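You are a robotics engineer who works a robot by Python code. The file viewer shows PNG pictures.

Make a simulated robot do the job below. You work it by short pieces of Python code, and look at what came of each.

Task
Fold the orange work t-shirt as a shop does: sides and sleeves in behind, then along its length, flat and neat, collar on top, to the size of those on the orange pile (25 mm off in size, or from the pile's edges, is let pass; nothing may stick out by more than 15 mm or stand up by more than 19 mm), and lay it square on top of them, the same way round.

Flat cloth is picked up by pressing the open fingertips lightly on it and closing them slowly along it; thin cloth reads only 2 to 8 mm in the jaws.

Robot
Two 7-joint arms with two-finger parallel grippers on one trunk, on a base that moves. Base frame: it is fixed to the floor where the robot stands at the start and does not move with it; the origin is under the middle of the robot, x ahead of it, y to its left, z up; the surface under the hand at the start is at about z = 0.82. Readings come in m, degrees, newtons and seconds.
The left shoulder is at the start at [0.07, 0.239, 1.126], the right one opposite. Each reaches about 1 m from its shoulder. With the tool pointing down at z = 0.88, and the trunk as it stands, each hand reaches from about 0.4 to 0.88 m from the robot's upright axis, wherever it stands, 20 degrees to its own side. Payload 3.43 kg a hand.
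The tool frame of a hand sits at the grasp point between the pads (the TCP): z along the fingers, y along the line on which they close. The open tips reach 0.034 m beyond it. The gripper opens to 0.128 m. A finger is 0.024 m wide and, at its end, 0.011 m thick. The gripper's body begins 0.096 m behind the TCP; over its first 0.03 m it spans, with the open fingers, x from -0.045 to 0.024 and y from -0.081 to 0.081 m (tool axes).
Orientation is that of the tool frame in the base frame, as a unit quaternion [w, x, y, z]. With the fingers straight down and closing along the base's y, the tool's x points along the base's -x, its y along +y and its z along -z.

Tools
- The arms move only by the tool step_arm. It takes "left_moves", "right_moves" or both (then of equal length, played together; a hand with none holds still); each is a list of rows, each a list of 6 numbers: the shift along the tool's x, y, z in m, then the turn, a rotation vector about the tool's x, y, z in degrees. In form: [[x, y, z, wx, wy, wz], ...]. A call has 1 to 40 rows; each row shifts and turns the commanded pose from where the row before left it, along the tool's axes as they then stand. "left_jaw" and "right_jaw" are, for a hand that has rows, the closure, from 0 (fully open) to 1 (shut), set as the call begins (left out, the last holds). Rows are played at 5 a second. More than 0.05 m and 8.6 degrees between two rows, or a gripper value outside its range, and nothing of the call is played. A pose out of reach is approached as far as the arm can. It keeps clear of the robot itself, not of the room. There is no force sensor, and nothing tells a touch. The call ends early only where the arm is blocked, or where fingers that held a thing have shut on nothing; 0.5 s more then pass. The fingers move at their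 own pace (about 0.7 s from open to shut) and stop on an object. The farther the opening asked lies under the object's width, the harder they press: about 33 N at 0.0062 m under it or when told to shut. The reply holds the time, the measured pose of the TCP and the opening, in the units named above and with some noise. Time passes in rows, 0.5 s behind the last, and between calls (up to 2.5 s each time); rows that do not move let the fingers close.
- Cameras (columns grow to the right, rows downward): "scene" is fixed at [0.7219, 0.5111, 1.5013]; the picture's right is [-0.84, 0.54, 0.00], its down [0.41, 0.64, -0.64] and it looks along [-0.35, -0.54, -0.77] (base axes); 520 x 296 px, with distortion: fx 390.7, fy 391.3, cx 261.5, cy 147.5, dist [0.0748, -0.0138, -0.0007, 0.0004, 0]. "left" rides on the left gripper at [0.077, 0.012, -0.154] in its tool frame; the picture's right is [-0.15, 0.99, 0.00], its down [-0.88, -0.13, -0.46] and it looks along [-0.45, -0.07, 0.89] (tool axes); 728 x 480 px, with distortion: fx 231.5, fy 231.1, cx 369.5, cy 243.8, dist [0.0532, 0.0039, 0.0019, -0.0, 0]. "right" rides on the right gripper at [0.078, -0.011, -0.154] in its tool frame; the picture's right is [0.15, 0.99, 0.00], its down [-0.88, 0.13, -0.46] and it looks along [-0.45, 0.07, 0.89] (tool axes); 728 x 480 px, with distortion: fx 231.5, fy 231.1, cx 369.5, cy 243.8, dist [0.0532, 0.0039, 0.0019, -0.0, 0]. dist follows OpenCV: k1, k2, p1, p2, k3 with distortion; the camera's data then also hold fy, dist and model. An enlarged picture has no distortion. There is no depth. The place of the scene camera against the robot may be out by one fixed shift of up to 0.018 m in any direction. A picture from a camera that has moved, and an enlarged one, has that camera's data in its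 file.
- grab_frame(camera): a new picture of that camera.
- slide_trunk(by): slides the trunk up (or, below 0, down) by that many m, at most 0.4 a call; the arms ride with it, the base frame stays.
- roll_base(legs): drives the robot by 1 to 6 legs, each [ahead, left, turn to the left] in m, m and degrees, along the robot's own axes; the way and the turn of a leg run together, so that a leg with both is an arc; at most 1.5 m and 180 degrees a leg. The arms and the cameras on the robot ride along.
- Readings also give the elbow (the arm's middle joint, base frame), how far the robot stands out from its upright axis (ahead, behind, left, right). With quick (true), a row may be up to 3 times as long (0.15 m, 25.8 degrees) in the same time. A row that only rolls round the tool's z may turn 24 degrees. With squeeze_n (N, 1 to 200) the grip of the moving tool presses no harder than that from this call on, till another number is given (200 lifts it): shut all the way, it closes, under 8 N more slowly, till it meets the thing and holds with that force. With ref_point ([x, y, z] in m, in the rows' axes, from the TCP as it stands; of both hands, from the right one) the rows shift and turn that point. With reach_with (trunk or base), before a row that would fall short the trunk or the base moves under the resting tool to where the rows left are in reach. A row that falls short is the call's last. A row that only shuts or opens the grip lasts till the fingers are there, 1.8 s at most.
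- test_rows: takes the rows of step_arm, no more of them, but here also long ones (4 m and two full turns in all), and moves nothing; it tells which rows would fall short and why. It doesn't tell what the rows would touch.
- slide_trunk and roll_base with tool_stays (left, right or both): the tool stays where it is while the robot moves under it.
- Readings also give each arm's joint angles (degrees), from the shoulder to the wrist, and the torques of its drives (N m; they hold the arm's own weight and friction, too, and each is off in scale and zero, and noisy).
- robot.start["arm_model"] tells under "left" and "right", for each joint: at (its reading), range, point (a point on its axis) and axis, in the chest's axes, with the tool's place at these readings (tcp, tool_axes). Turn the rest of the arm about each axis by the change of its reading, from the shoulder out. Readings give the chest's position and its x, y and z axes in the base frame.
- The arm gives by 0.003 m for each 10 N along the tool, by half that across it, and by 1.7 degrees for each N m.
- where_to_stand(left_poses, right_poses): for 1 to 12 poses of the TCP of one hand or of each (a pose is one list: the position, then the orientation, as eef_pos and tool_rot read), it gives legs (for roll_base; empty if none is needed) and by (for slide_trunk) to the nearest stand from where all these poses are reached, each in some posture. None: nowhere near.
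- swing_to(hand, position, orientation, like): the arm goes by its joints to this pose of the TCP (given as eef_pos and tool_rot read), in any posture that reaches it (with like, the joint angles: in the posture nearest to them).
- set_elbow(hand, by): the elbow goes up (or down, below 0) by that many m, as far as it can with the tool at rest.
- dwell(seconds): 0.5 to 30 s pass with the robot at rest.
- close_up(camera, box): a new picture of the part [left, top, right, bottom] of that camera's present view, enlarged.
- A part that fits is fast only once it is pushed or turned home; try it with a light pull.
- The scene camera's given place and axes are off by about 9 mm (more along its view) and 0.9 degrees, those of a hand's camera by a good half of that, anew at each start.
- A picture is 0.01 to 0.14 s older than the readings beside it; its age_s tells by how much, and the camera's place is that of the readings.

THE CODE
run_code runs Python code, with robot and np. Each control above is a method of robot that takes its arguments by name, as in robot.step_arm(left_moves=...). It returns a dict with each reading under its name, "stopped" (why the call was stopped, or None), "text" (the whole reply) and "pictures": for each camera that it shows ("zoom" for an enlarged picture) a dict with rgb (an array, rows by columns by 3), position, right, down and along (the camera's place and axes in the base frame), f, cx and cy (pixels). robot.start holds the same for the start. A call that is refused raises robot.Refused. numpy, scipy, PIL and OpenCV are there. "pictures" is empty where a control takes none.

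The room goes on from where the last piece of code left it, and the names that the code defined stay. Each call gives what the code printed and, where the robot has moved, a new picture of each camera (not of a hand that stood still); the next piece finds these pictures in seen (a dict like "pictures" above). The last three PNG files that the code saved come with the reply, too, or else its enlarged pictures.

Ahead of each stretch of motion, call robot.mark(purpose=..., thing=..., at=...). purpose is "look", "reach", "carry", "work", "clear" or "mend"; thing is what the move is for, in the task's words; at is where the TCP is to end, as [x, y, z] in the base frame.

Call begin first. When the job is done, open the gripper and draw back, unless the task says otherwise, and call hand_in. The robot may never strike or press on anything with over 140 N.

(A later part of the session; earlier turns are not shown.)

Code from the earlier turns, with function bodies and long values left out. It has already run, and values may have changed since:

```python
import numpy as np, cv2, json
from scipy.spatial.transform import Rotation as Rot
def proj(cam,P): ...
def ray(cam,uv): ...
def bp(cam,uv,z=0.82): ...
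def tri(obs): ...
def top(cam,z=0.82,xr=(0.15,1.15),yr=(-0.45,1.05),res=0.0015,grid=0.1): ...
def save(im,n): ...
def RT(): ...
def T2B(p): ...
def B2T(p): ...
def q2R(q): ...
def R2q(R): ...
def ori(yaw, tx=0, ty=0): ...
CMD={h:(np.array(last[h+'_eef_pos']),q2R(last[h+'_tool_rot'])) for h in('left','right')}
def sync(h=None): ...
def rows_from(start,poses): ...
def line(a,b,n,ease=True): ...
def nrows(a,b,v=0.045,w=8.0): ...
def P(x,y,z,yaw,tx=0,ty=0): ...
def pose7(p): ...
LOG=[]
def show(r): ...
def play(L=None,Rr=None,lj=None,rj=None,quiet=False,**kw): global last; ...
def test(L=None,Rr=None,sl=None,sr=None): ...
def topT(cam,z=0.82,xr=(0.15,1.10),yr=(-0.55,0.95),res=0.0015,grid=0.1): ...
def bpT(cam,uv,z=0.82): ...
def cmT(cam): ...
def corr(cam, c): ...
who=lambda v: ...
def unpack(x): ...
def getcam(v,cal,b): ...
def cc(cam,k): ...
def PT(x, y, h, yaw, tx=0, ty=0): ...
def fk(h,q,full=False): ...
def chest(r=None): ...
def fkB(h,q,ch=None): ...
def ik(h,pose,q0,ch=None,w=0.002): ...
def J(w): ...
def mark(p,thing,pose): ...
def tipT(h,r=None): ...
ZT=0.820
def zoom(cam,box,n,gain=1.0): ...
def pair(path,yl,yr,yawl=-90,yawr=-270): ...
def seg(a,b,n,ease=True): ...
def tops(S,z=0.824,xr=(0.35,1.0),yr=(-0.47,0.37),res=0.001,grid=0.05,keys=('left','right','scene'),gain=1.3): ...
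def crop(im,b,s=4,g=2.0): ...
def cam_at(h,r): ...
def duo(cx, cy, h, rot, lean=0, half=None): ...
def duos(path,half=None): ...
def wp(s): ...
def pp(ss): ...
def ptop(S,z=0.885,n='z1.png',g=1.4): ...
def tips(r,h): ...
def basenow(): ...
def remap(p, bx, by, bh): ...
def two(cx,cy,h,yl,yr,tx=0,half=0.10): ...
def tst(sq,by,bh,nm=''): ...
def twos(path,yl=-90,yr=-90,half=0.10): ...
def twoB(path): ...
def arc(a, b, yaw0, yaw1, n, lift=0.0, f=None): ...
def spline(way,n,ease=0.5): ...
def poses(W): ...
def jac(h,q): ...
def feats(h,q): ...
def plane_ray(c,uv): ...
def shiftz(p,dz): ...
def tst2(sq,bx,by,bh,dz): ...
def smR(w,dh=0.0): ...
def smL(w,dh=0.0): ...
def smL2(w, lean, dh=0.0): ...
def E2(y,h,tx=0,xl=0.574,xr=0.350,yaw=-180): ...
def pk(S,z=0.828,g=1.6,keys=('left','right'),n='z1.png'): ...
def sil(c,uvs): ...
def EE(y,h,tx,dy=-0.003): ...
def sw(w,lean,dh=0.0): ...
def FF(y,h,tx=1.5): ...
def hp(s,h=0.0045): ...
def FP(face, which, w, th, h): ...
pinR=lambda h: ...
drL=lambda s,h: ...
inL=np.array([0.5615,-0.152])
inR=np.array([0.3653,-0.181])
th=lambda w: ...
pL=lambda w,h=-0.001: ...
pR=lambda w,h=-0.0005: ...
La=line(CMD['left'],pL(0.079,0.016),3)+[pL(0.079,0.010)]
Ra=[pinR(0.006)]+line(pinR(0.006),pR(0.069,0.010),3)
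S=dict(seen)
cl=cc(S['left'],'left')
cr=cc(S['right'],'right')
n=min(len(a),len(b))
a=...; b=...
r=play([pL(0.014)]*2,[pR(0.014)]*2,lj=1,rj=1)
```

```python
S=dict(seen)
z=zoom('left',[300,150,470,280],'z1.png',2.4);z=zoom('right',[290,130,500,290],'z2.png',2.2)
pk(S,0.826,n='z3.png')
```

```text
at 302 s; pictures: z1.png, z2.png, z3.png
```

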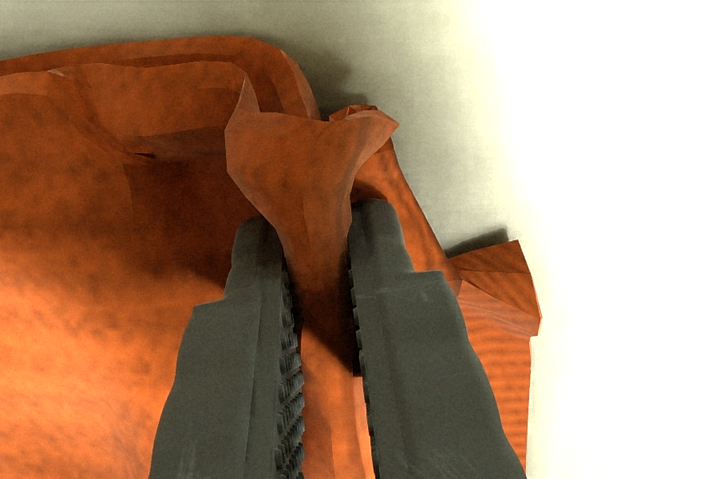

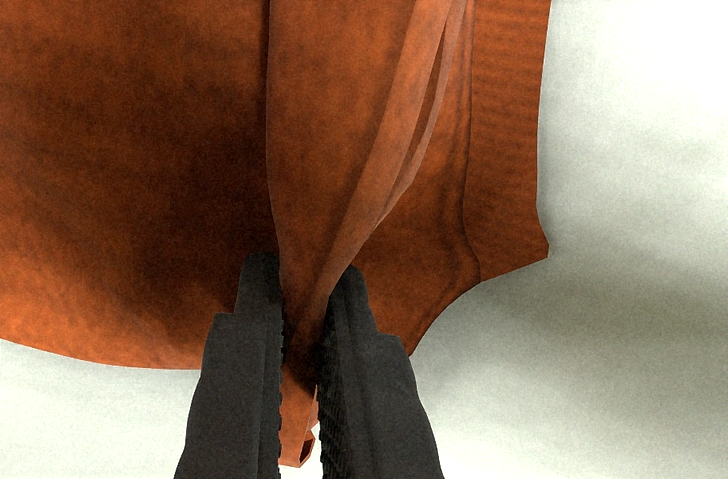

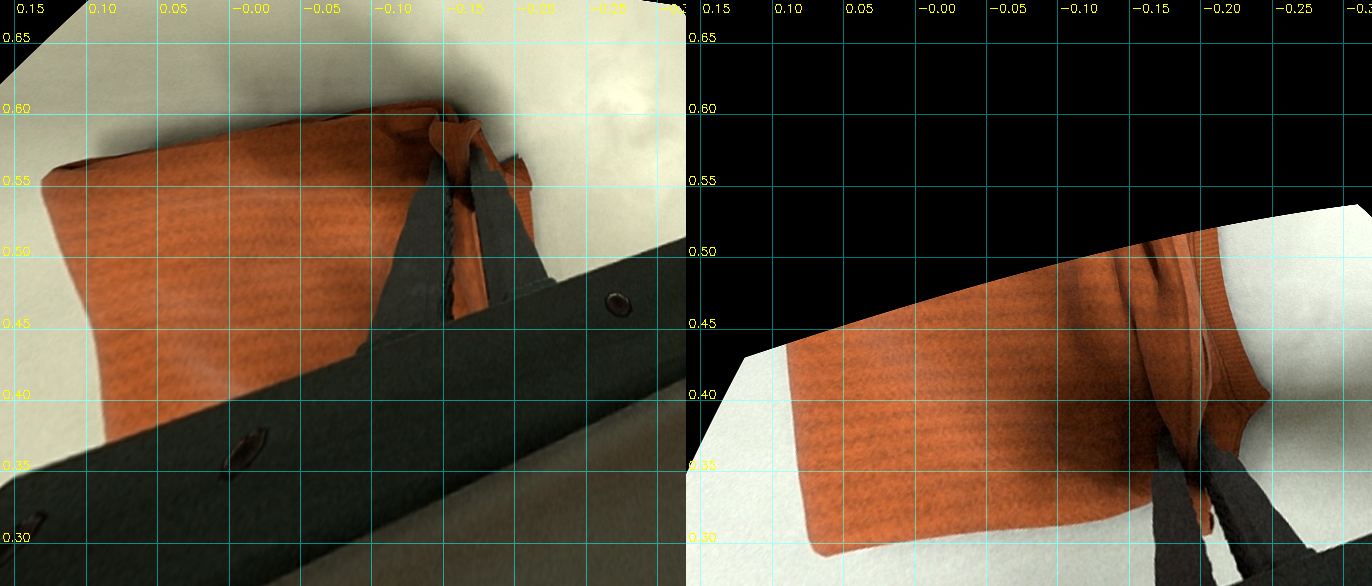

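```python
HF=0.0988
bx,by,bh=basenow()
# the hanging pose wanted at the pile's stand, seen from here
Rz=Rot.from_euler('z',bh-6,degrees=True);cE=Rz.apply([0.60,0.623-0.475,0])[:2]+[bx,by];rotE=90+bh-6;print(cE,rotE)
way=[(0.4645,-0.174,0.002,8.4,12),(0.462,-0.158,0.045,8.4,11),(0.452,-0.09,0.125,8.4,7),(0.44,0.02,0.225,10,3),(0.47,0.065,0.31,28,0),(cE[0],cE[1],0.34,rotE,-3)]
P1=spline(way[:4],11,0.3);P2=spline(way[3:],17,0.0)
P2[:,3]=10+(rotE-10)*(lambda s:0.6*s+0.4*(3*s*s-2*s**3))(np.arange(1,18)/17)
L1,R1=duos([tuple(p) for p in np.vstack([P1,P2])],HF)
test(L1,R1)
print(max(np.linalg.norm(a[0]-b[0]) for a,b in zip(L1[1:],L1[:-1])),max(np.linalg.norm(a[0]-b[0]) for a,b in zip(R1[1:],R1[:-1])))
lay=[(0.60,0.623,0.34,90,-3),(0.835,0.623,0.32,90,-20),(0.83,0.623,0.29,90,-20),(0.70,0.623,0.18,90,-21),(0.593,0.623,0.072,90,-22)]
a,b=duos(lay,HF);print(tst2(list(zip(a,b)),0,0.475,6,0))
```

```text
[0.61464175 0.04293233] 80.3
every row is in reach
0.032314089326972883 0.032314089326972883
every row is in reach
at 302 s; pictures: scene
```

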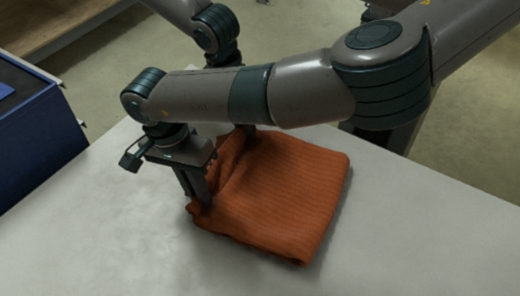

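```python
mark('carry','orange work t-shirt',PT(0.593,0.722,0.072,-90,0,-22))
r=play(L1[:5],R1[:5])
```

```text
left T [ 0.5529 -0.09    0.967 ] err [0.0009 0.0019 0.0004] ang 0.24 w 0.0113 q [94.2, 3.9, -107.3, 90.4, 95.0, -80.6, -82.9] tau [23.51, 2.04, 9.41, -2.03, 0.12, -0.14, 0.16] elb [0.385, 0.396, 1.3]
right T [ 0.3569 -0.1192  0.9665] err [ 0.0004  0.0015 -0.0001] ang 0.18 w 0.0105 q [85.1, 33.6, -100.6, 141.5, -104.1, 77.7, 96.9] tau [20.24, 0.26, 5.68, 1.26, 0.25, -0.12, 0.41] elb [0.574, -0.267, 1.239]
t 304.0 stopped None chest [0.0072, -0.0009, 1.2772] base [-0.0008, -0.0024, 20.6]
at 304 s; pictures: scene, right, left
```

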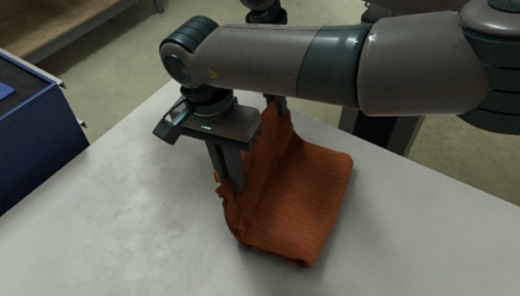

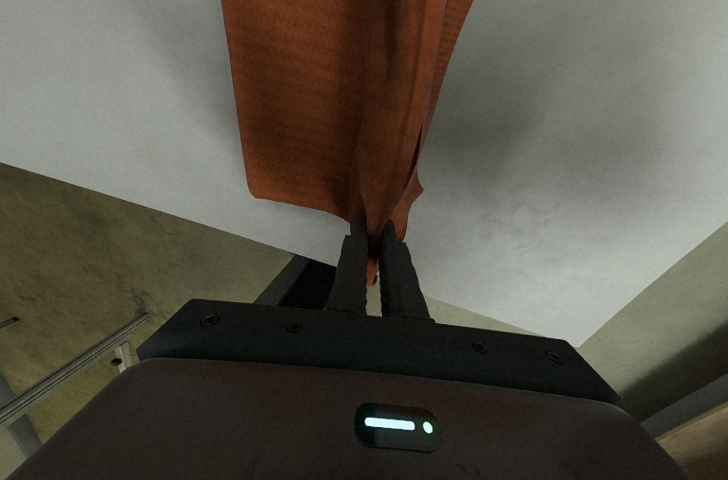

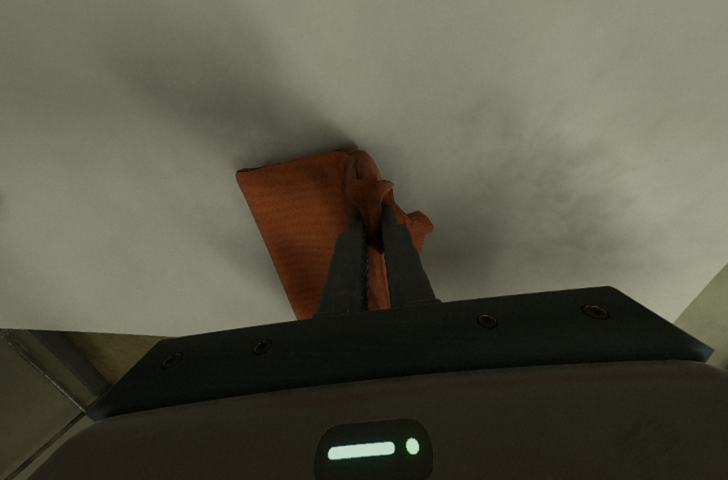

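```python
r=play(L1[5:],R1[5:])
assert not r['stopped'] and min(r['left_width'],r['right_width'])>0.008
SH={k:robot.grab_frame(camera=k)['pictures'][k] for k in('scene',)}
save(np.clip(SH['scene']['rgb']*1.5,0,255).astype(np.uint8),'z1.png')
bx,by,bh=basenow()
dv=Rot.from_euler('z',-(bh+6)/2,degrees=True).apply([0-bx,0.475-by,0])
r=robot.roll_base(legs=[[float(dv[0]),float(dv[1]),float(6-bh)]]);last=r;LOG.append(r);sync();show(r);print(basenow(),tips(r,'left'),tips(r,'right'))
```

```text
left T [0.6308 0.1417 1.1942] err [0.0013 0.0011 0.0002] ang 0.48 w 0.0105 q [116.0, 35.2, -104.4, 97.8, 108.6, -86.4, -36.6] tau [20.82, -4.22, 9.89, -4.21, 0.11, -0.07, 0.27] elb [0.218, 0.572, 1.43]
right T [ 0.5978 -0.0528  1.1935] err [ 0.0016  0.0014 -0.0005] ang 0.4 w 0.0101 q [101.9, 16.1, -82.6, 92.4, -81.3, 99.9, -6.4] tau [27.43, 1.31, 7.45, -1.81, -0.06, -0.02, 0.34] elb [0.567, -0.138, 1.367]
t 310.2 stopped None chest [0.007, 0.0011, 1.2756] base [-0.0008, -0.0024, 20.6]
left T [0.5971 0.7166 1.194 ] err [0. 0. 0.] ang 0.0 w 0.0105 q [116.0, 35.3, -104.4, 97.9, 108.6, -86.4, -36.5] tau [21.51, -3.93, 9.45, -3.86, 0.09, -0.16, 0.39] elb [-0.077, 1.028, 1.43]
right T [0.5982 0.5189 1.1931] err [0. 0. 0.] ang 0.0 w 0.0097 q [101.9, 16.1, -82.7, 92.5, -81.3, 99.9, -6.4] tau [27.48, 1.28, 7.7, -1.78, 0.01, -0.01, 0.32] elb [0.39, 0.388, 1.367]
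t 314.3 stopped None chest [-0.1855, 0.4292, 1.2756] base [-0.1905, 0.4233, 30.5]
(np.float64(0.000571703798490247), np.float64(0.46419049231405723), np.float64(6.199999999999999)) [0.59881439 0.7164006  1.16004463] [0.60009508 0.51864048 1.15915198]
at 314 s; pictures: scene, right, left, z1.png
```

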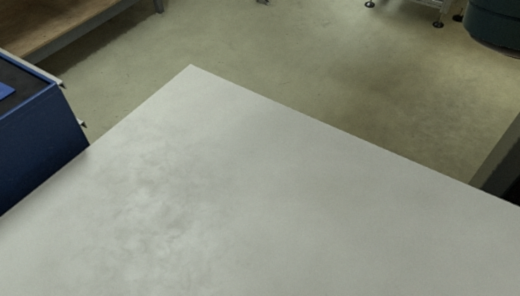

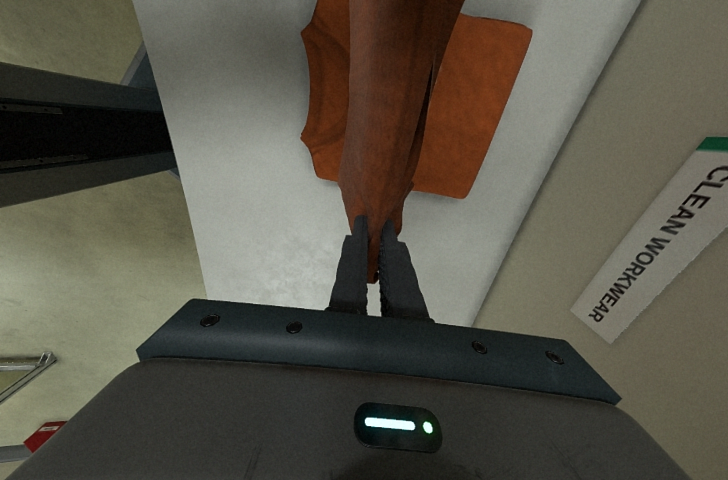

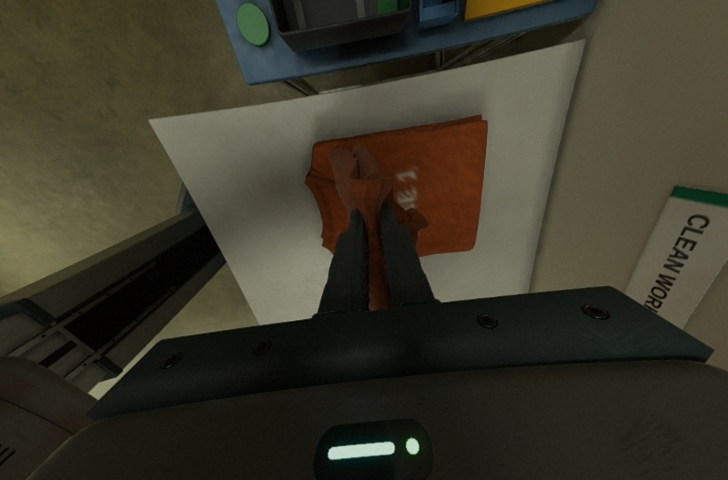

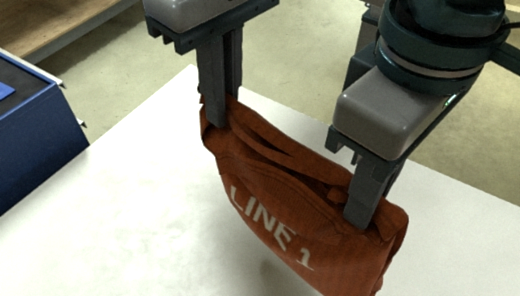

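```python
S=dict(seen);SP=S
ptop(S,0.87,'z1.png',1.6)
cl=cc(S['left'],'left');cr=cc(S['right'],'right')
print('L',np.round(bp(cl,[(306,180),(322,243),(314,144),(487,121),(474,248)],0.87),3))
print('R',np.round(bp(cr,[(302,35),(301,138),(317,177),(532,30),(464,198)],0.87),3))
for a,b in[((306,180),(302,35)),((322,243),(301,138)),((487,121),(532,30)),((473,249),(465,197))]:
    p,e=tri([(cl,[a]),(cr,[b])]);print(np.round(p,4),np.round(e,4))
z=zoom('left',[280,110,480,270],'z2.png',2.2)
```

```text
L [[0.485 0.705 0.87 ]
 [0.481 0.564 0.87 ]
 [0.517 0.766 0.87 ]
 [0.835 0.752 0.87 ]
 [0.829 0.487 0.87 ]]
R [[0.481 0.696 0.87 ]
 [0.479 0.555 0.87 ]
 [0.51  0.489 0.87 ]
 [0.831 0.754 0.87 ]
 [0.822 0.487 0.87 ]]
[0.4775 0.701  0.8452] [0.0015 0.0015]
[0.4745 0.5525 0.8457] [0.0008 0.0008]
[0.8307 0.7528 0.8744] [0.0019 0.0019]
[0.8198 0.4914 0.8803] [0.0015 0.0015]
at 315 s; pictures: z1.png, z2.png
```

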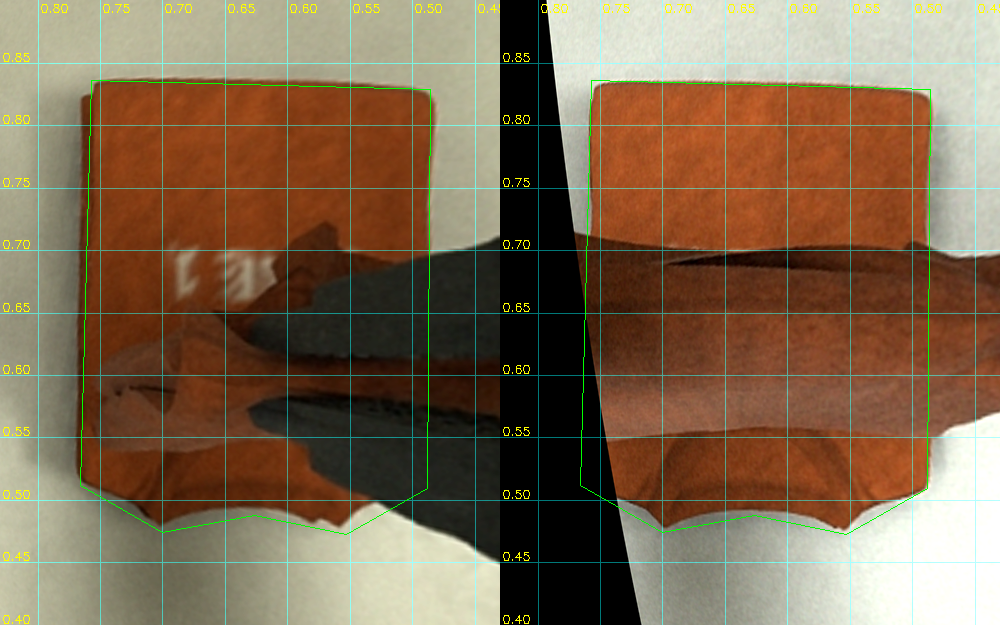

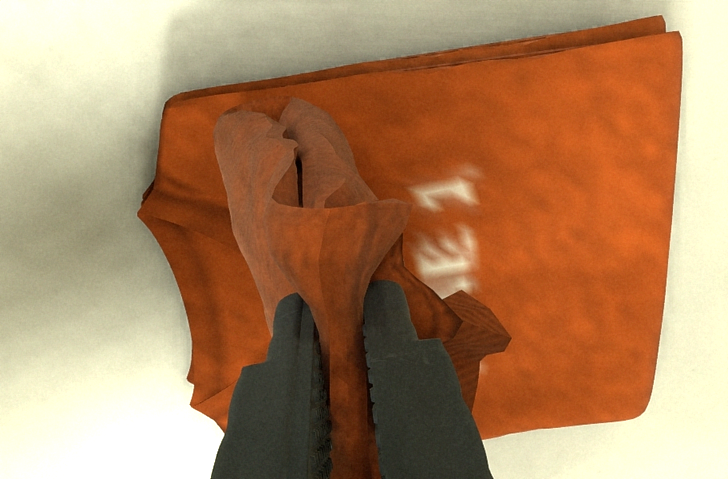

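```python
for r_ in LOG:
    for h in('left','right'):
        t=tips(r_,h)
        if 0.47<t[1]<0.8 and 0.45<t[0]<0.87 and t[2]<0.92: print(r_['time_s'],h,np.round(t,4),r_[h+'_width'],r_[h+'_joint torques'][:2])
```

```text
92.1 left [0.7867 0.7313 0.9015] 0.007 [25.88, -1.78]
92.1 right [0.7851 0.524  0.9018] 0.0078 [31.92, 0.58]
at 315 s; pictures: none, as the robot has not moved
```

```python
tl=tips(last,'left');tr=tips(last,'right');c0=(tl+tr)/2;print(c0,np.linalg.norm(tl-tr)/2)
out=seg((c0[0],c0[1],c0[2]-ZT,90.3,-3),(0.832,0.622,0.335,89.3,-18),11)
down=[(0.833,0.622,0.326,89.3,-18),(0.831,0.622,0.312,89.3,-18)]
lay=[tuple(p) for p in spline([(0.831,0.622,0.312,89.3,-18),(0.80,0.622,0.283,89.3,-18.5),(0.70,0.623,0.193,89.3,-20),(0.625,0.623,0.113,89.3,-22),(0.595,0.623,0.076,89.3,-22)],13,0.4)]
L1,R1=duos(out+down+lay,HF);test(L1,R1)
r=play(L1[:11],R1[:11])
```

```text
[0.59945474 0.61752054 1.15959831] 0.09888314265892593
every row is in reach
left T [0.8227 0.7209 1.187 ] err [-0.      0.     -0.0003] ang 0.14 w 0.0105 q [106.5, 17.9, -102.4, 54.6, 97.8, -77.4, -60.6] tau [27.32, 1.05, 8.16, -3.95, -0.2, 0.28, 0.24] elb [0.043, 0.959, 1.388]
right T [0.8201 0.5235 1.1868] err [-0.0002  0.0002 -0.0005] ang 0.22 w 0.0097 q [100.9, 5.4, -87.8, 52.2, -98.0, 88.2, -36.7] tau [33.15, 0.72, 5.62, -1.7, -0.31, -0.15, 0.37] elb [0.359, 0.462, 1.358]
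t 318.4 stopped None chest [-0.1846, 0.4299, 1.2756] base [-0.1905, 0.4233, 30.5]
at 319 s; pictures: scene, right, left
```

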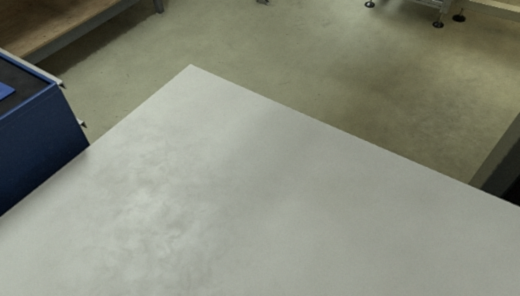

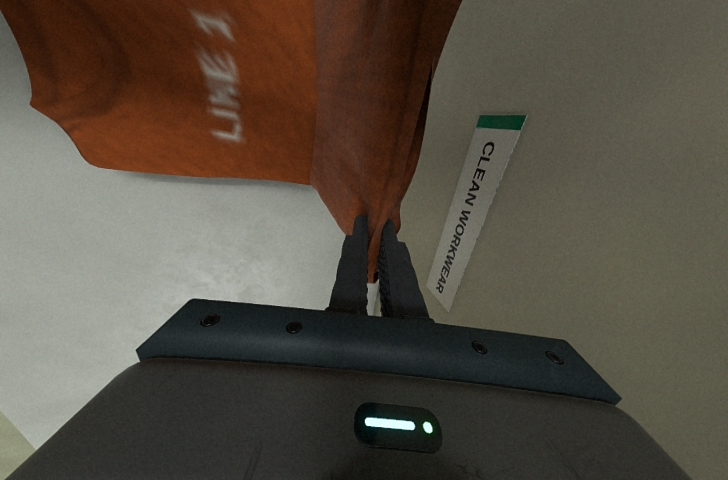

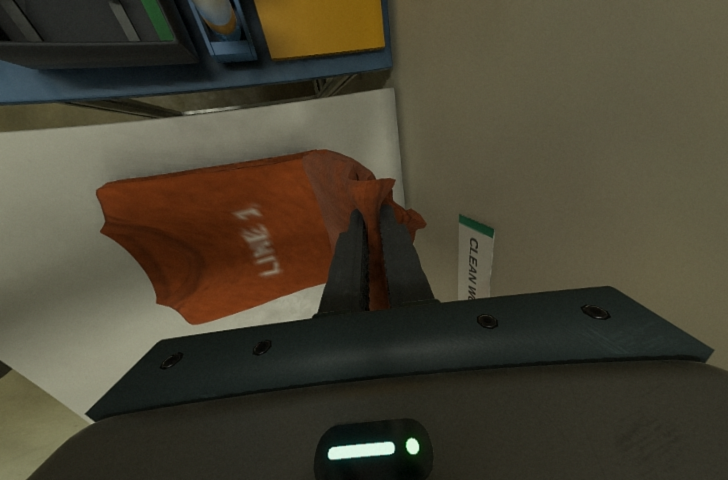

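```python
S=dict(seen);cl=cc(S['left'],'left');cr=cc(S['right'],'right')
for z_ in(0.905,0.92): print(z_,np.round(bp(cl,[(306,153),(325,149),(330,258)],z_),3),np.round(bp(cr,[(311,184),(317,90),(314,0)],z_),3))
for a,b in[((250,213),(226,22)),((268,270),(228,128)),((100,231),(0,0))][:2]:
    p,e=tri([(cl,[a]),(cr,[b])]);print(np.round(p,4),np.round(e,4))
z=zoom('left',[280,120,450,280],'z2.png',2.2);z=zoom('right',[260,100,460,290],'z1.png',2.2)
```

```text
0.905 [[0.809 0.764 0.905]
 [0.841 0.764 0.905]
 [0.799 0.562 0.905]] [[0.801 0.495 0.905]
 [0.807 0.636 0.905]
 [0.802 0.728 0.905]]
0.92 [[0.808 0.765 0.92 ]
 [0.839 0.765 0.92 ]
 [0.799 0.57  0.92 ]] [[0.799 0.499 0.92 ]
 [0.806 0.634 0.92 ]
 [0.801 0.723 0.92 ]]
[0.694  0.6853 0.8928] [0.004 0.004]
[0.679  0.5656 0.8856] [0.0014 0.0014]
at 319 s; pictures: z2.png, z1.png
```

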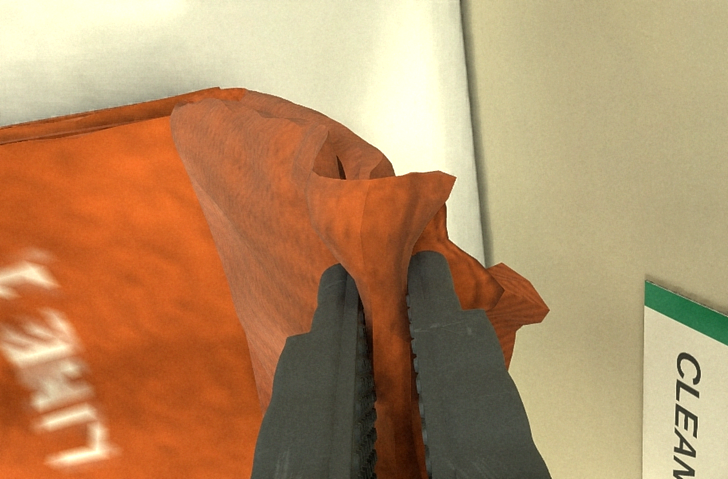

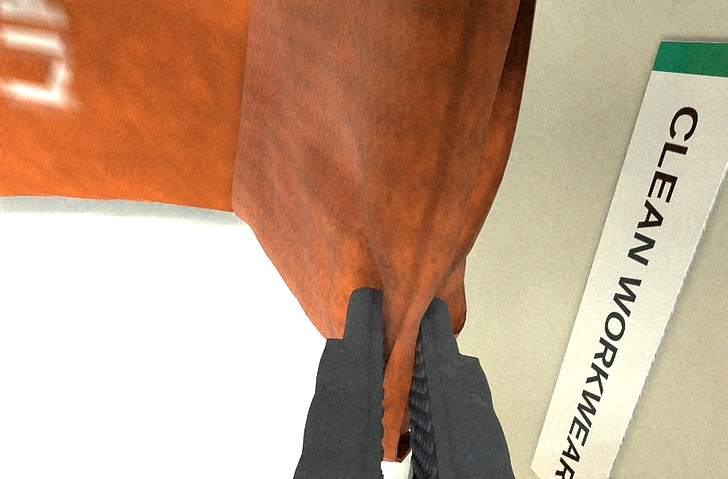

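```python
def sweep(cl,cr,xr,yr,zs,res=0.001):
    out=[]
    for z_ in zs:
        ims=[]
        for c_ in(cl,cr):
            im=top(c_,z_,xr,yr,res,0).astype(np.float32);m=im.sum(2)>0
            g=np.log(im.sum(2)+10);g=cv2.GaussianBlur(g,(0,0),1.5)-cv2.GaussianBlur(g,(0,0),8);ims.append((g,m))
        m=cv2.erode((ims[0][1]&ims[1][1]).astype(np.uint8),np.ones((25,25)))>0
        a,b=ims[0][0][m],ims[1][0][m];out.append(np.corrcoef(a,b)[0,1] if m.sum()>100 else 0)
    i=int(np.argmax(out));return round(zs[i],4),round(out[i],2)
zs_=np.arange(0.845,0.905,0.002)
print('print',sweep(cl,cr,(0.65,0.72),(0.54,0.70),zs_))
print('neck',sweep(cl,cr,(0.50,0.60),(0.54,0.66),zs_))
print('chest',sweep(cl,cr,(0.58,0.66),(0.51,0.66),zs_))
print('far',sweep(cl,cr,(0.72,0.79),(0.53,0.70),zs_))
```

```text
print (np.float64(0.871), np.float64(0.96))
neck (np.float64(0.869), np.float64(0.85))
chest (np.float64(0.871), np.float64(0.88))
far (np.float64(0.867), np.float64(0.65))
at 319 s; pictures: none, as the robot has not moved
```

```python
down=[(0.835,0.620,0.327,89.3,-18),(0.836,0.618,0.314,89.3,-18)]
lay=[tuple(p) for p in spline([(0.836,0.618,0.314,89.3,-18),(0.805,0.618,0.283,89.3,-18.5),(0.70,0.620,0.190,89.3,-20),(0.625,0.621,0.110,89.3,-22),(0.595,0.622,0.073,89.3,-22)],14,0.4)]
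L1,R1=duos(down+lay,HF);test(L1,R1)
r=play(L1,R1);print(tips(r,'left'),tips(r,'right'))
```

```text
every row is in reach
left T [0.5839 0.721  0.9269] err [0.0005 0.     0.0024] ang 0.72 w 0.0105 q [94.4, 40.2, -117.8, 117.1, 56.4, -60.8, -7.8] tau [16.38, 1.03, 5.71, -0.59, 0.77, -0.16, 0.24] elb [-0.083, 1.062, 1.287]
right T [0.5811 0.5243 0.9269] err [-0.      0.001   0.0024] ang 0.36 w 0.0101 q [82.5, 16.0, -101.5, 109.3, -123.6, 85.0, 15.2] tau [21.1, -1.28, 5.03, 2.19, 0.95, -0.26, 0.44] elb [0.394, 0.391, 1.214]
t 323.3 stopped None chest [-0.1862, 0.429, 1.2751] base [-0.1904, 0.4233, 30.5]
[0.59704687 0.72073041 0.89553371] [0.59393291 0.52421553 0.89543381]
at 323 s; pictures: scene, right, left
```

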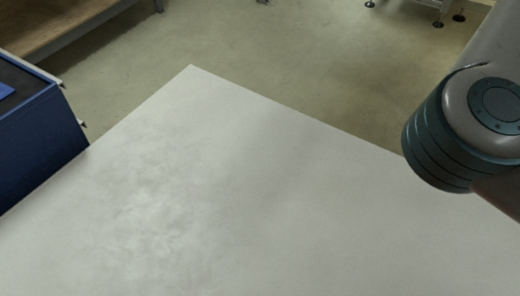

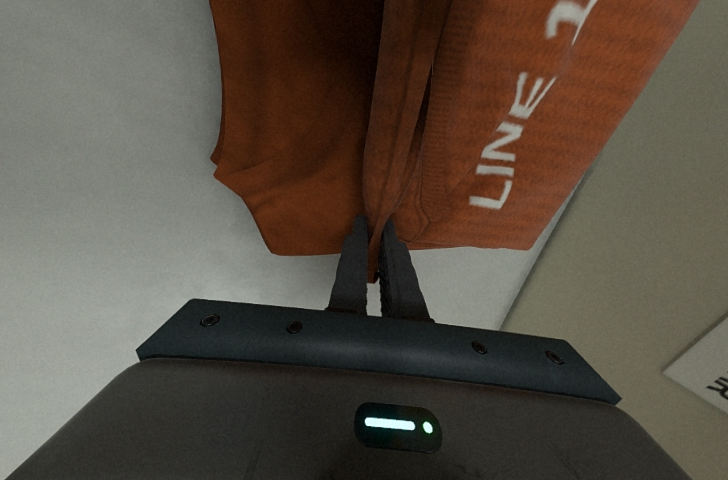

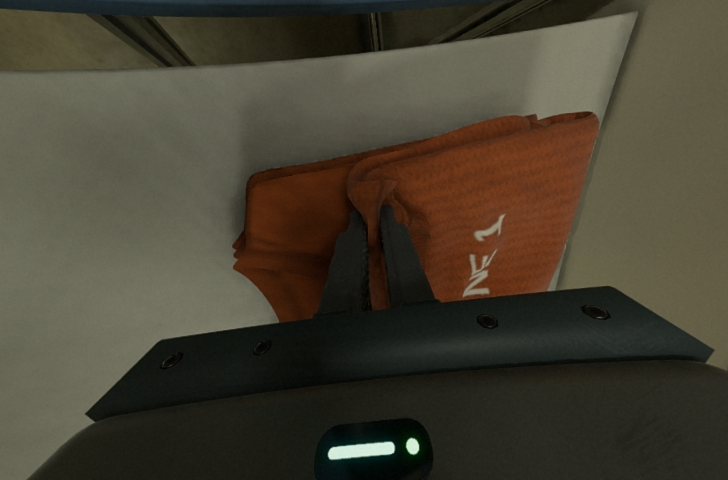

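```python
S=dict(seen);ptop(S,0.885,'z1.png',1.7)
z=zoom('left',[300,100,620,300],'z2.png',2.2);z=zoom('right',[280,0,640,300],'z3.png',2.0)
```

```text
at 323 s; pictures: z1.png, z2.png, z3.png
```

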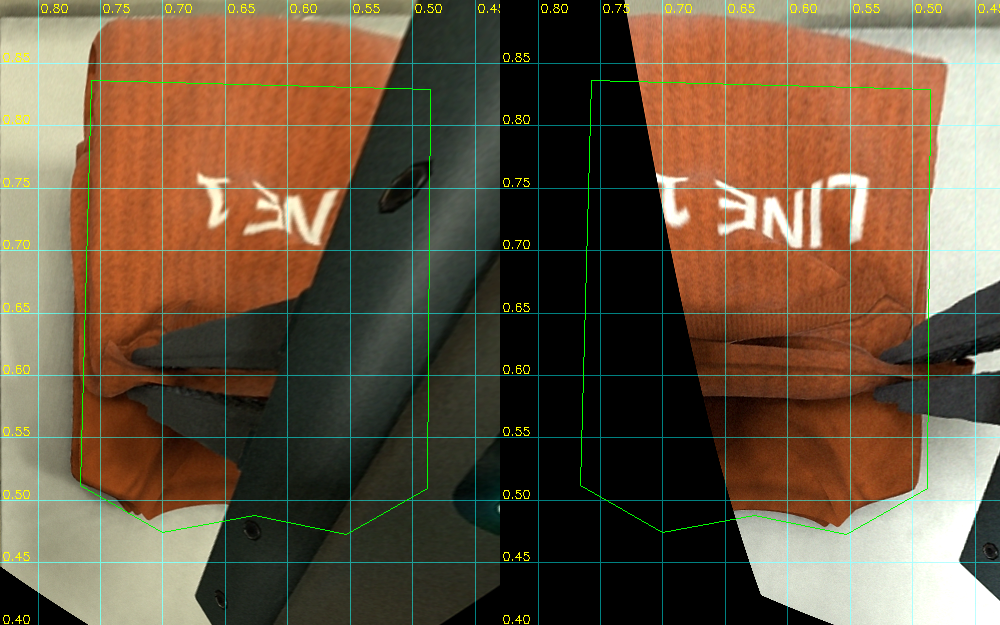

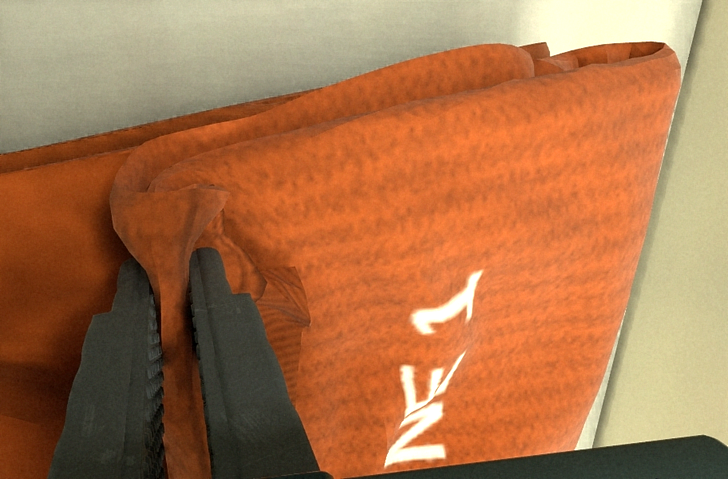

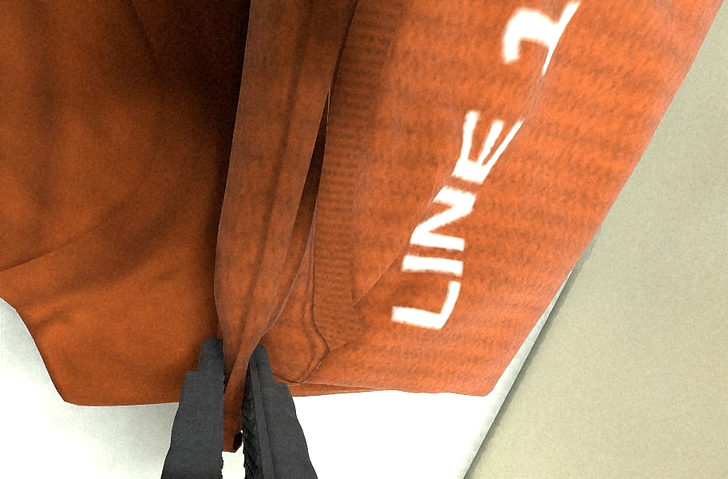

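```python
cl=cc(S['left'],'left');cr=cc(S['right'],'right');print(np.round(cl['position'],3),np.round(cr['position'],3))
zs_=np.arange(0.87,0.94,0.0015)
for xr in[(0.65,0.69),(0.68,0.74),(0.72,0.76),(0.75,0.79),(0.78,0.82)]:
    print(xr,sweep(cl,cr,xr,(0.57,0.71),zs_,0.0007))
for a,b in[((503,215),(590,8)),((463,296),(520,125))]:
    p,e=tri([(cl,[a]),(cr,[b])]);print(np.round(p,4),np.round(e,4))
def silx(c,uvs):
    for uv in uvs:
        print(uv,[np.round(bp(c,[uv],z_)[0][:2],3) for z_ in(0.89,0.90,0.91,0.92)])
silx(cl,[(598,120),(580,200),(555,285),(527,118),(537,114),(480,120)]);silx(cr,[(530,248),(590,165),(698,0)])
z=zoom('left',[470,90,620,190],'z2.png',2.4)
```

```text
[0.534 0.792 1.066] [0.508 0.604 1.067]
(0.65, 0.69) (np.float64(0.873), np.float64(0.24))
(0.68, 0.74) (np.float64(0.9015), np.float64(0.23))
(0.72, 0.76) (np.float64(0.9105), np.float64(0.15))
(0.75, 0.79) (np.float64(0.939), np.float64(0.12))
(0.78, 0.82) (np.float64(0.9135), np.float64(0.11))
[0.727  0.6882 0.9096] [0.0012 0.0012]
[0.676  0.6166 0.9254] [0.0066 0.0066]
(598, 120) [array([0.87 , 0.748]), array([0.851, 0.75 ]), array([0.832, 0.753]), array([0.813, 0.755])]
(580, 200) [array([0.881, 0.656]), array([0.861, 0.663]), array([0.842, 0.671]), array([0.822, 0.679])]
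(555, 285) [array([0.876, 0.52 ]), array([0.857, 0.536]), array([0.838, 0.551]), array([0.818, 0.566])]
(527, 118) [array([0.767, 0.768]), array([0.754, 0.769]), array([0.741, 0.77 ]), array([0.728, 0.772])]
(537, 114) [array([0.779, 0.769]), array([0.765, 0.77 ]), array([0.751, 0.772]), array([0.738, 0.773])]
(480, 120) [array([0.712, 0.776]), array([0.702, 0.777]), array([0.692, 0.778]), array([0.681, 0.778])]
(530, 248) [array([0.841, 0.479]), array([0.823, 0.486]), array([0.804, 0.493]), array([0.785, 0.5  ])]
(590, 165) [array([0.868, 0.59 ]), array([0.848, 0.591]), array([0.828, 0.592]), array([0.807, 0.592])]
(698, 0) [array([0.875, 0.725]), array([0.854, 0.718]), array([0.833, 0.711]), array([0.813, 0.704])]
at 323 s; pictures: z2.png
```

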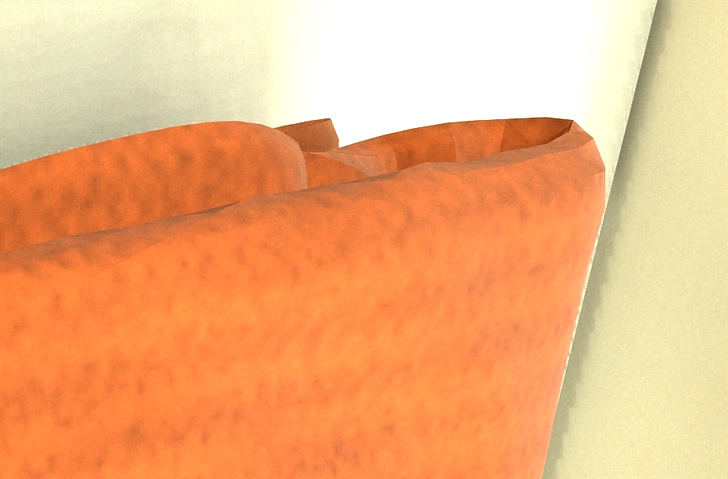

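```python
L1,R1=duos([(0.593,0.620,0.076,89.3,-22),(0.592,0.618,0.076,89.3,-22)],HF)
r=play(L1,R1,quiet=True)
sq=[(0.590,0.618,0.078,89.3,-20),(0.583,0.618,0.087,89.3,-16),(0.580,0.619,0.106,89.3,-10),(0.598,0.620,0.128,89.3,-4),(0.635,0.622,0.133,89.3,1),(0.668,0.623,0.128,89.3,4),(0.682,0.624,0.120,89.3,5)]
L1,R1=duos(sq,HF);test(L1,R1)
mark('clear','orange work t-shirt',L1[-1])
r=play(L1,R1,lj=J(0.03),rj=J(0.03))
```

```text
every row is in reach
left T [0.6849 0.7231 0.9746] err [-0.0012  0.0003  0.0007] ang 0.14 w 0.0296 q [95.8, 24.2, -111.8, 72.7, 104.2, -77.0, -51.9] tau [25.54, -1.33, 8.59, -3.0, 0.15, -0.01, 0.23] elb [0.019, 0.999, 1.305]
right T [0.6829 0.5258 0.974 ] err [-0.0009  0.0006  0.0001] ang 0.16 w 0.03 q [84.8, 10.8, -90.9, 69.1, -89.7, 88.3, -24.8] tau [30.17, -0.54, 6.5, 0.09, 0.11, -0.05, 0.44] elb [0.382, 0.43, 1.237]
t 326.5 stopped None chest [-0.1853, 0.4296, 1.2756] base [-0.1905, 0.4233, 30.5]
at 327 s; pictures: scene, right, left
```

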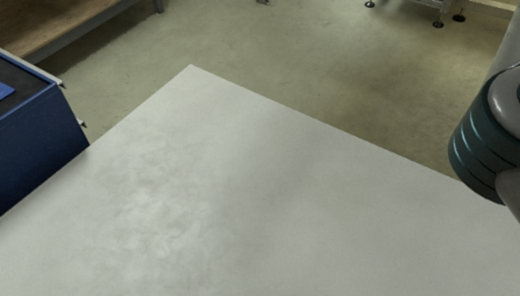

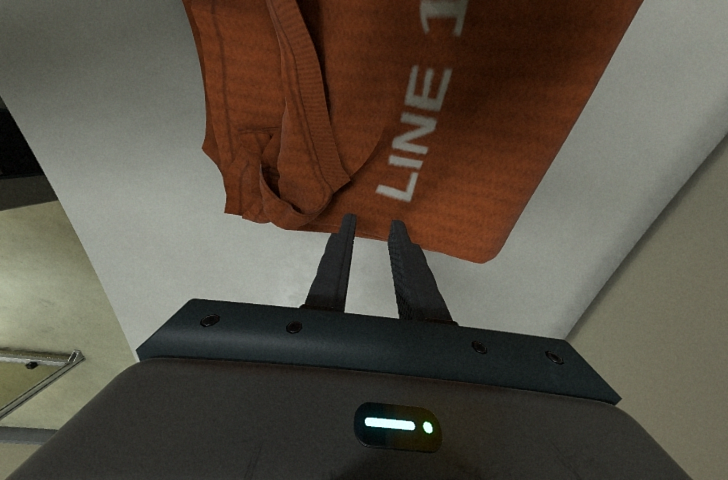

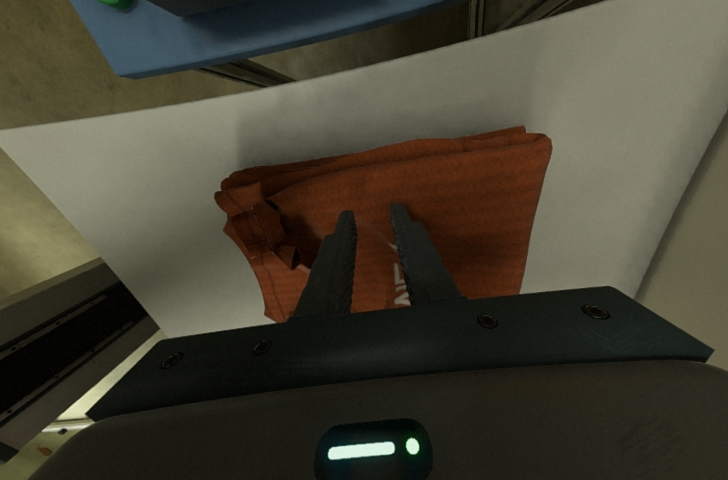

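```python
S=dict(seen);ptop(S,0.895,'z1.png',1.7)
z=zoom('left',[180,110,540,320],'z2.png',2.2);z=zoom('right',[150,0,560,300],'z3.png',2.0)
```

```text
at 327 s; pictures: z1.png, z2.png, z3.png
```

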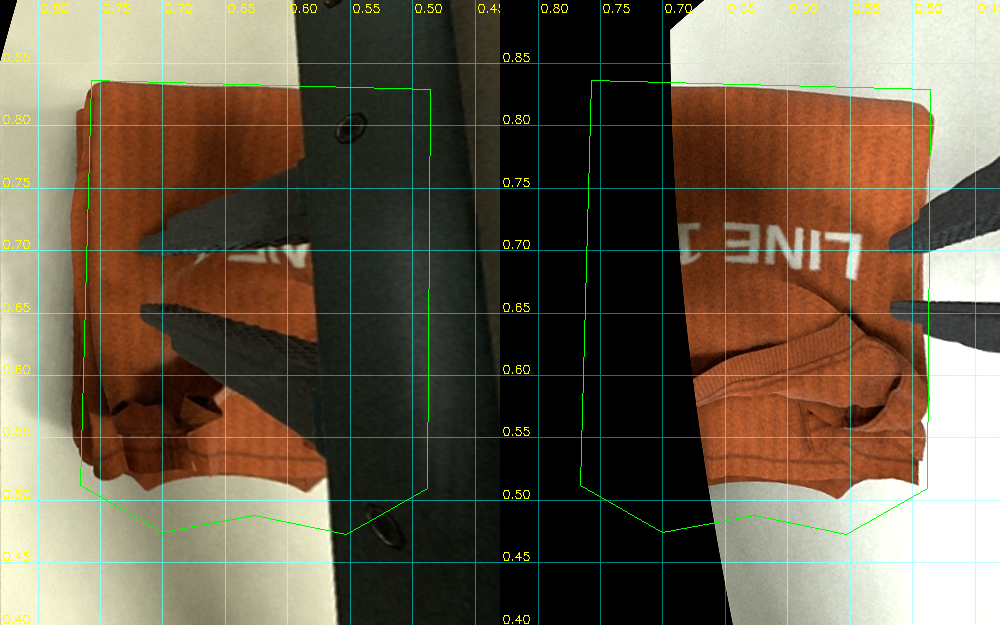

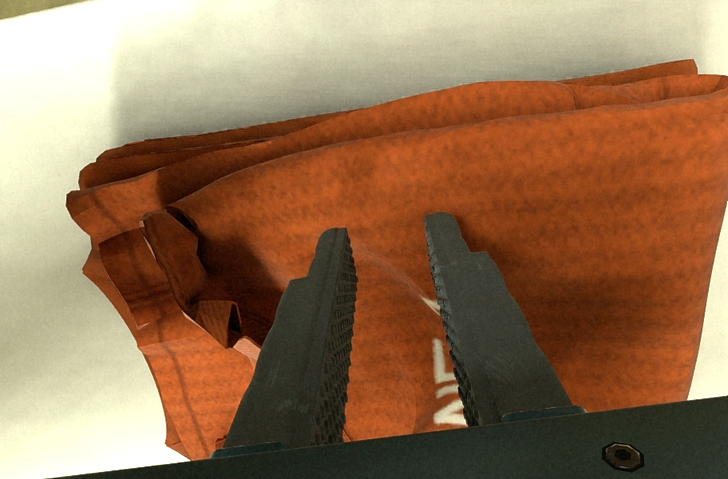

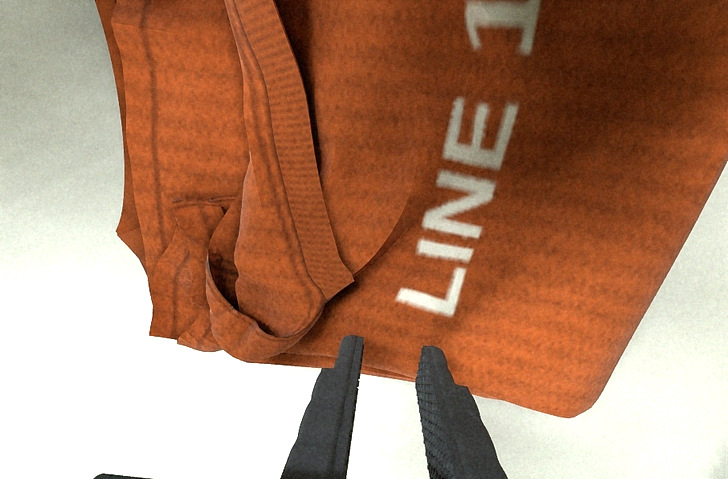

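```python
def sp(w,lean,h,xl=0.646,xr=0.666):
    hh=h+(w/2+0.008)*np.sin(np.radians(lean))
    return [PT(xl-w/2,0.721,hh,-90.7,0,lean)],[PT(xr-w/2,0.526,hh,-90.7,0,lean)]
a,b=sp(0.012,7,0.098);c_,d_=sp(0.012,7,0.080);e,f=sp(0.012,7,0.066)
mark('work','orange work t-shirt',sp(0.124,3,0.058)[0][0])
r=play(line(CMD['left'],a[0],2,False)+c_+e,line(CMD['right'],b[0],2,False)+d_+f,lj=J(0.012),rj=J(0.012),quiet=True)
errz=lambda r:[round(r[h+'_eef_pos'][2]-CMD[h][0][2],4) for h in('left','right')]
print(0.066,errz(r));H=0.066
while max(errz(r))<0.0025 and H>0.050:
    H-=0.005;a,b=sp(0.012,7,H);r=play(a,b,quiet=True);print(round(H,3),errz(r),r['left_joint torques'][0],r['right_joint torques'][0])
```

```text
0.066 [np.float64(0.0031), np.float64(0.0023)]
at 329 s; pictures: scene, right, left
```

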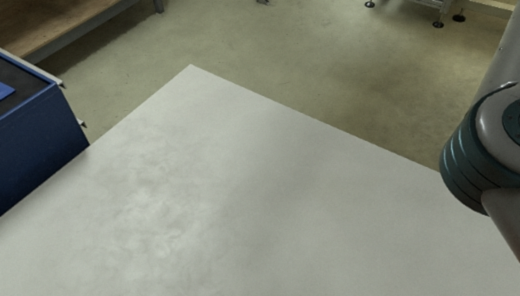

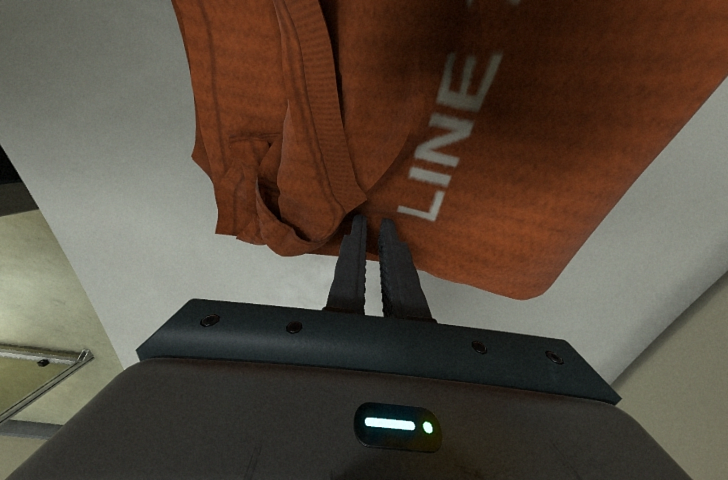

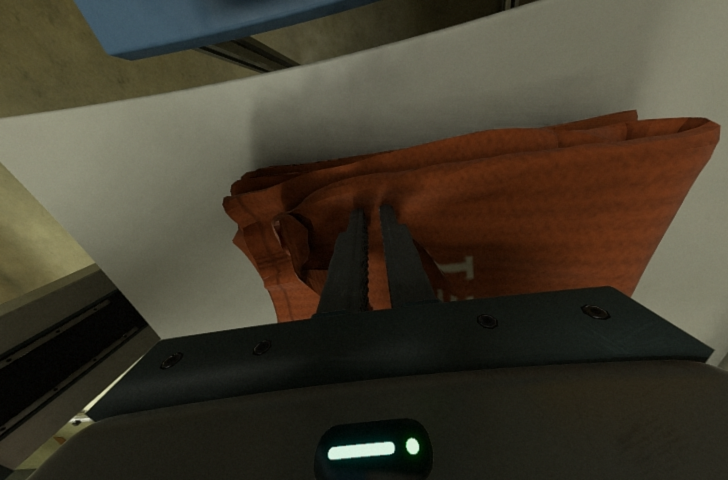

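```python
print(last['left_joint torques'],last['right_joint torques'])
H=0.064
for w,ln_ in((0.012,7),(0.03,6),(0.048,5),(0.067,4.5),(0.086,4),(0.105,3.5),(0.124,3)):
    a,b=sp(w,ln_,H);r=play(a,b,lj=J(w),rj=J(w),quiet=True);print(w,errz(r),r['left_joint torques'][0],r['right_joint torques'][0])
```

```text
[21.2, -1.6, 7.2, -1.97, 0.38, 0.07, 0.14] [26.84, 0.18, 5.28, 0.65, 0.36, 0.14, 0.42]
0.012 [np.float64(0.0044), np.float64(0.0033)] 19.79 24.82
0.03 [np.float64(0.0039), np.float64(0.0031)] 20.85 24.15
0.048 [np.float64(0.0037), np.float64(0.0029)] 18.54 24.04
0.067 [np.float64(0.0035), np.float64(0.0028)] 18.23 24.07
0.086 [np.float64(0.0033), np.float64(0.0028)] 18.8 24.7
0.105 [np.float64(0.0032), np.float64(0.0025)] 18.21 24.19
0.124 [np.float64(0.003), np.float64(0.0025)] 18.49 25.22
at 339 s; pictures: scene, right, left
```

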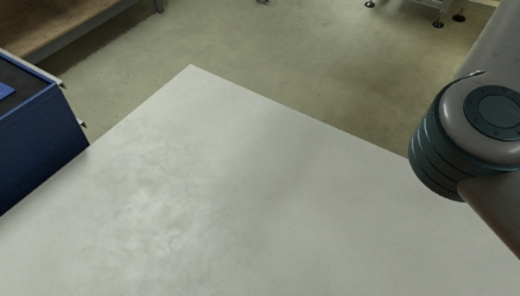

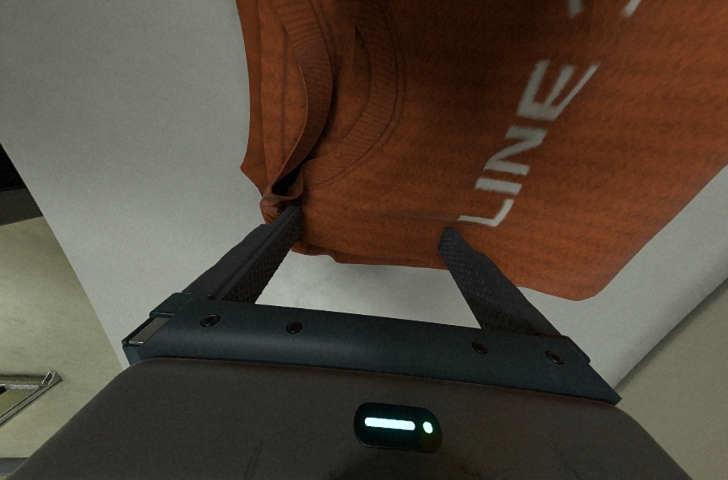

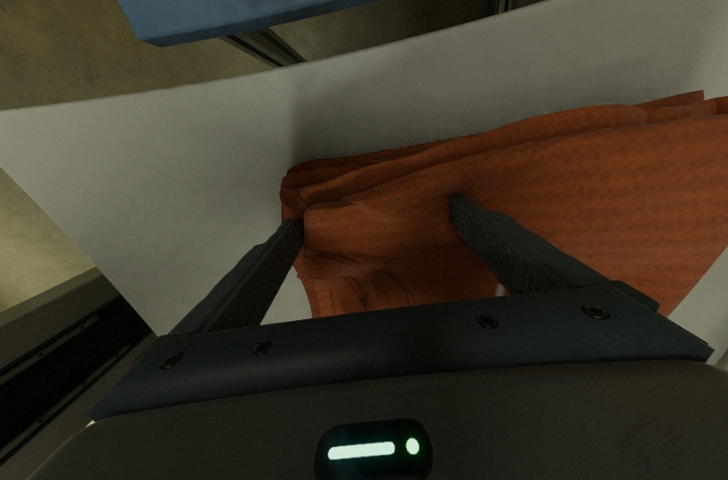

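```python
S=dict(seen);ptop(S,0.892,'z1.png',1.7)
z=zoom('left',[180,110,540,320],'z2.png',2.2);z=zoom('right',[150,0,560,300],'z3.png',2.0)
```

```text
at 339 s; pictures: z1.png, z2.png, z3.png
```

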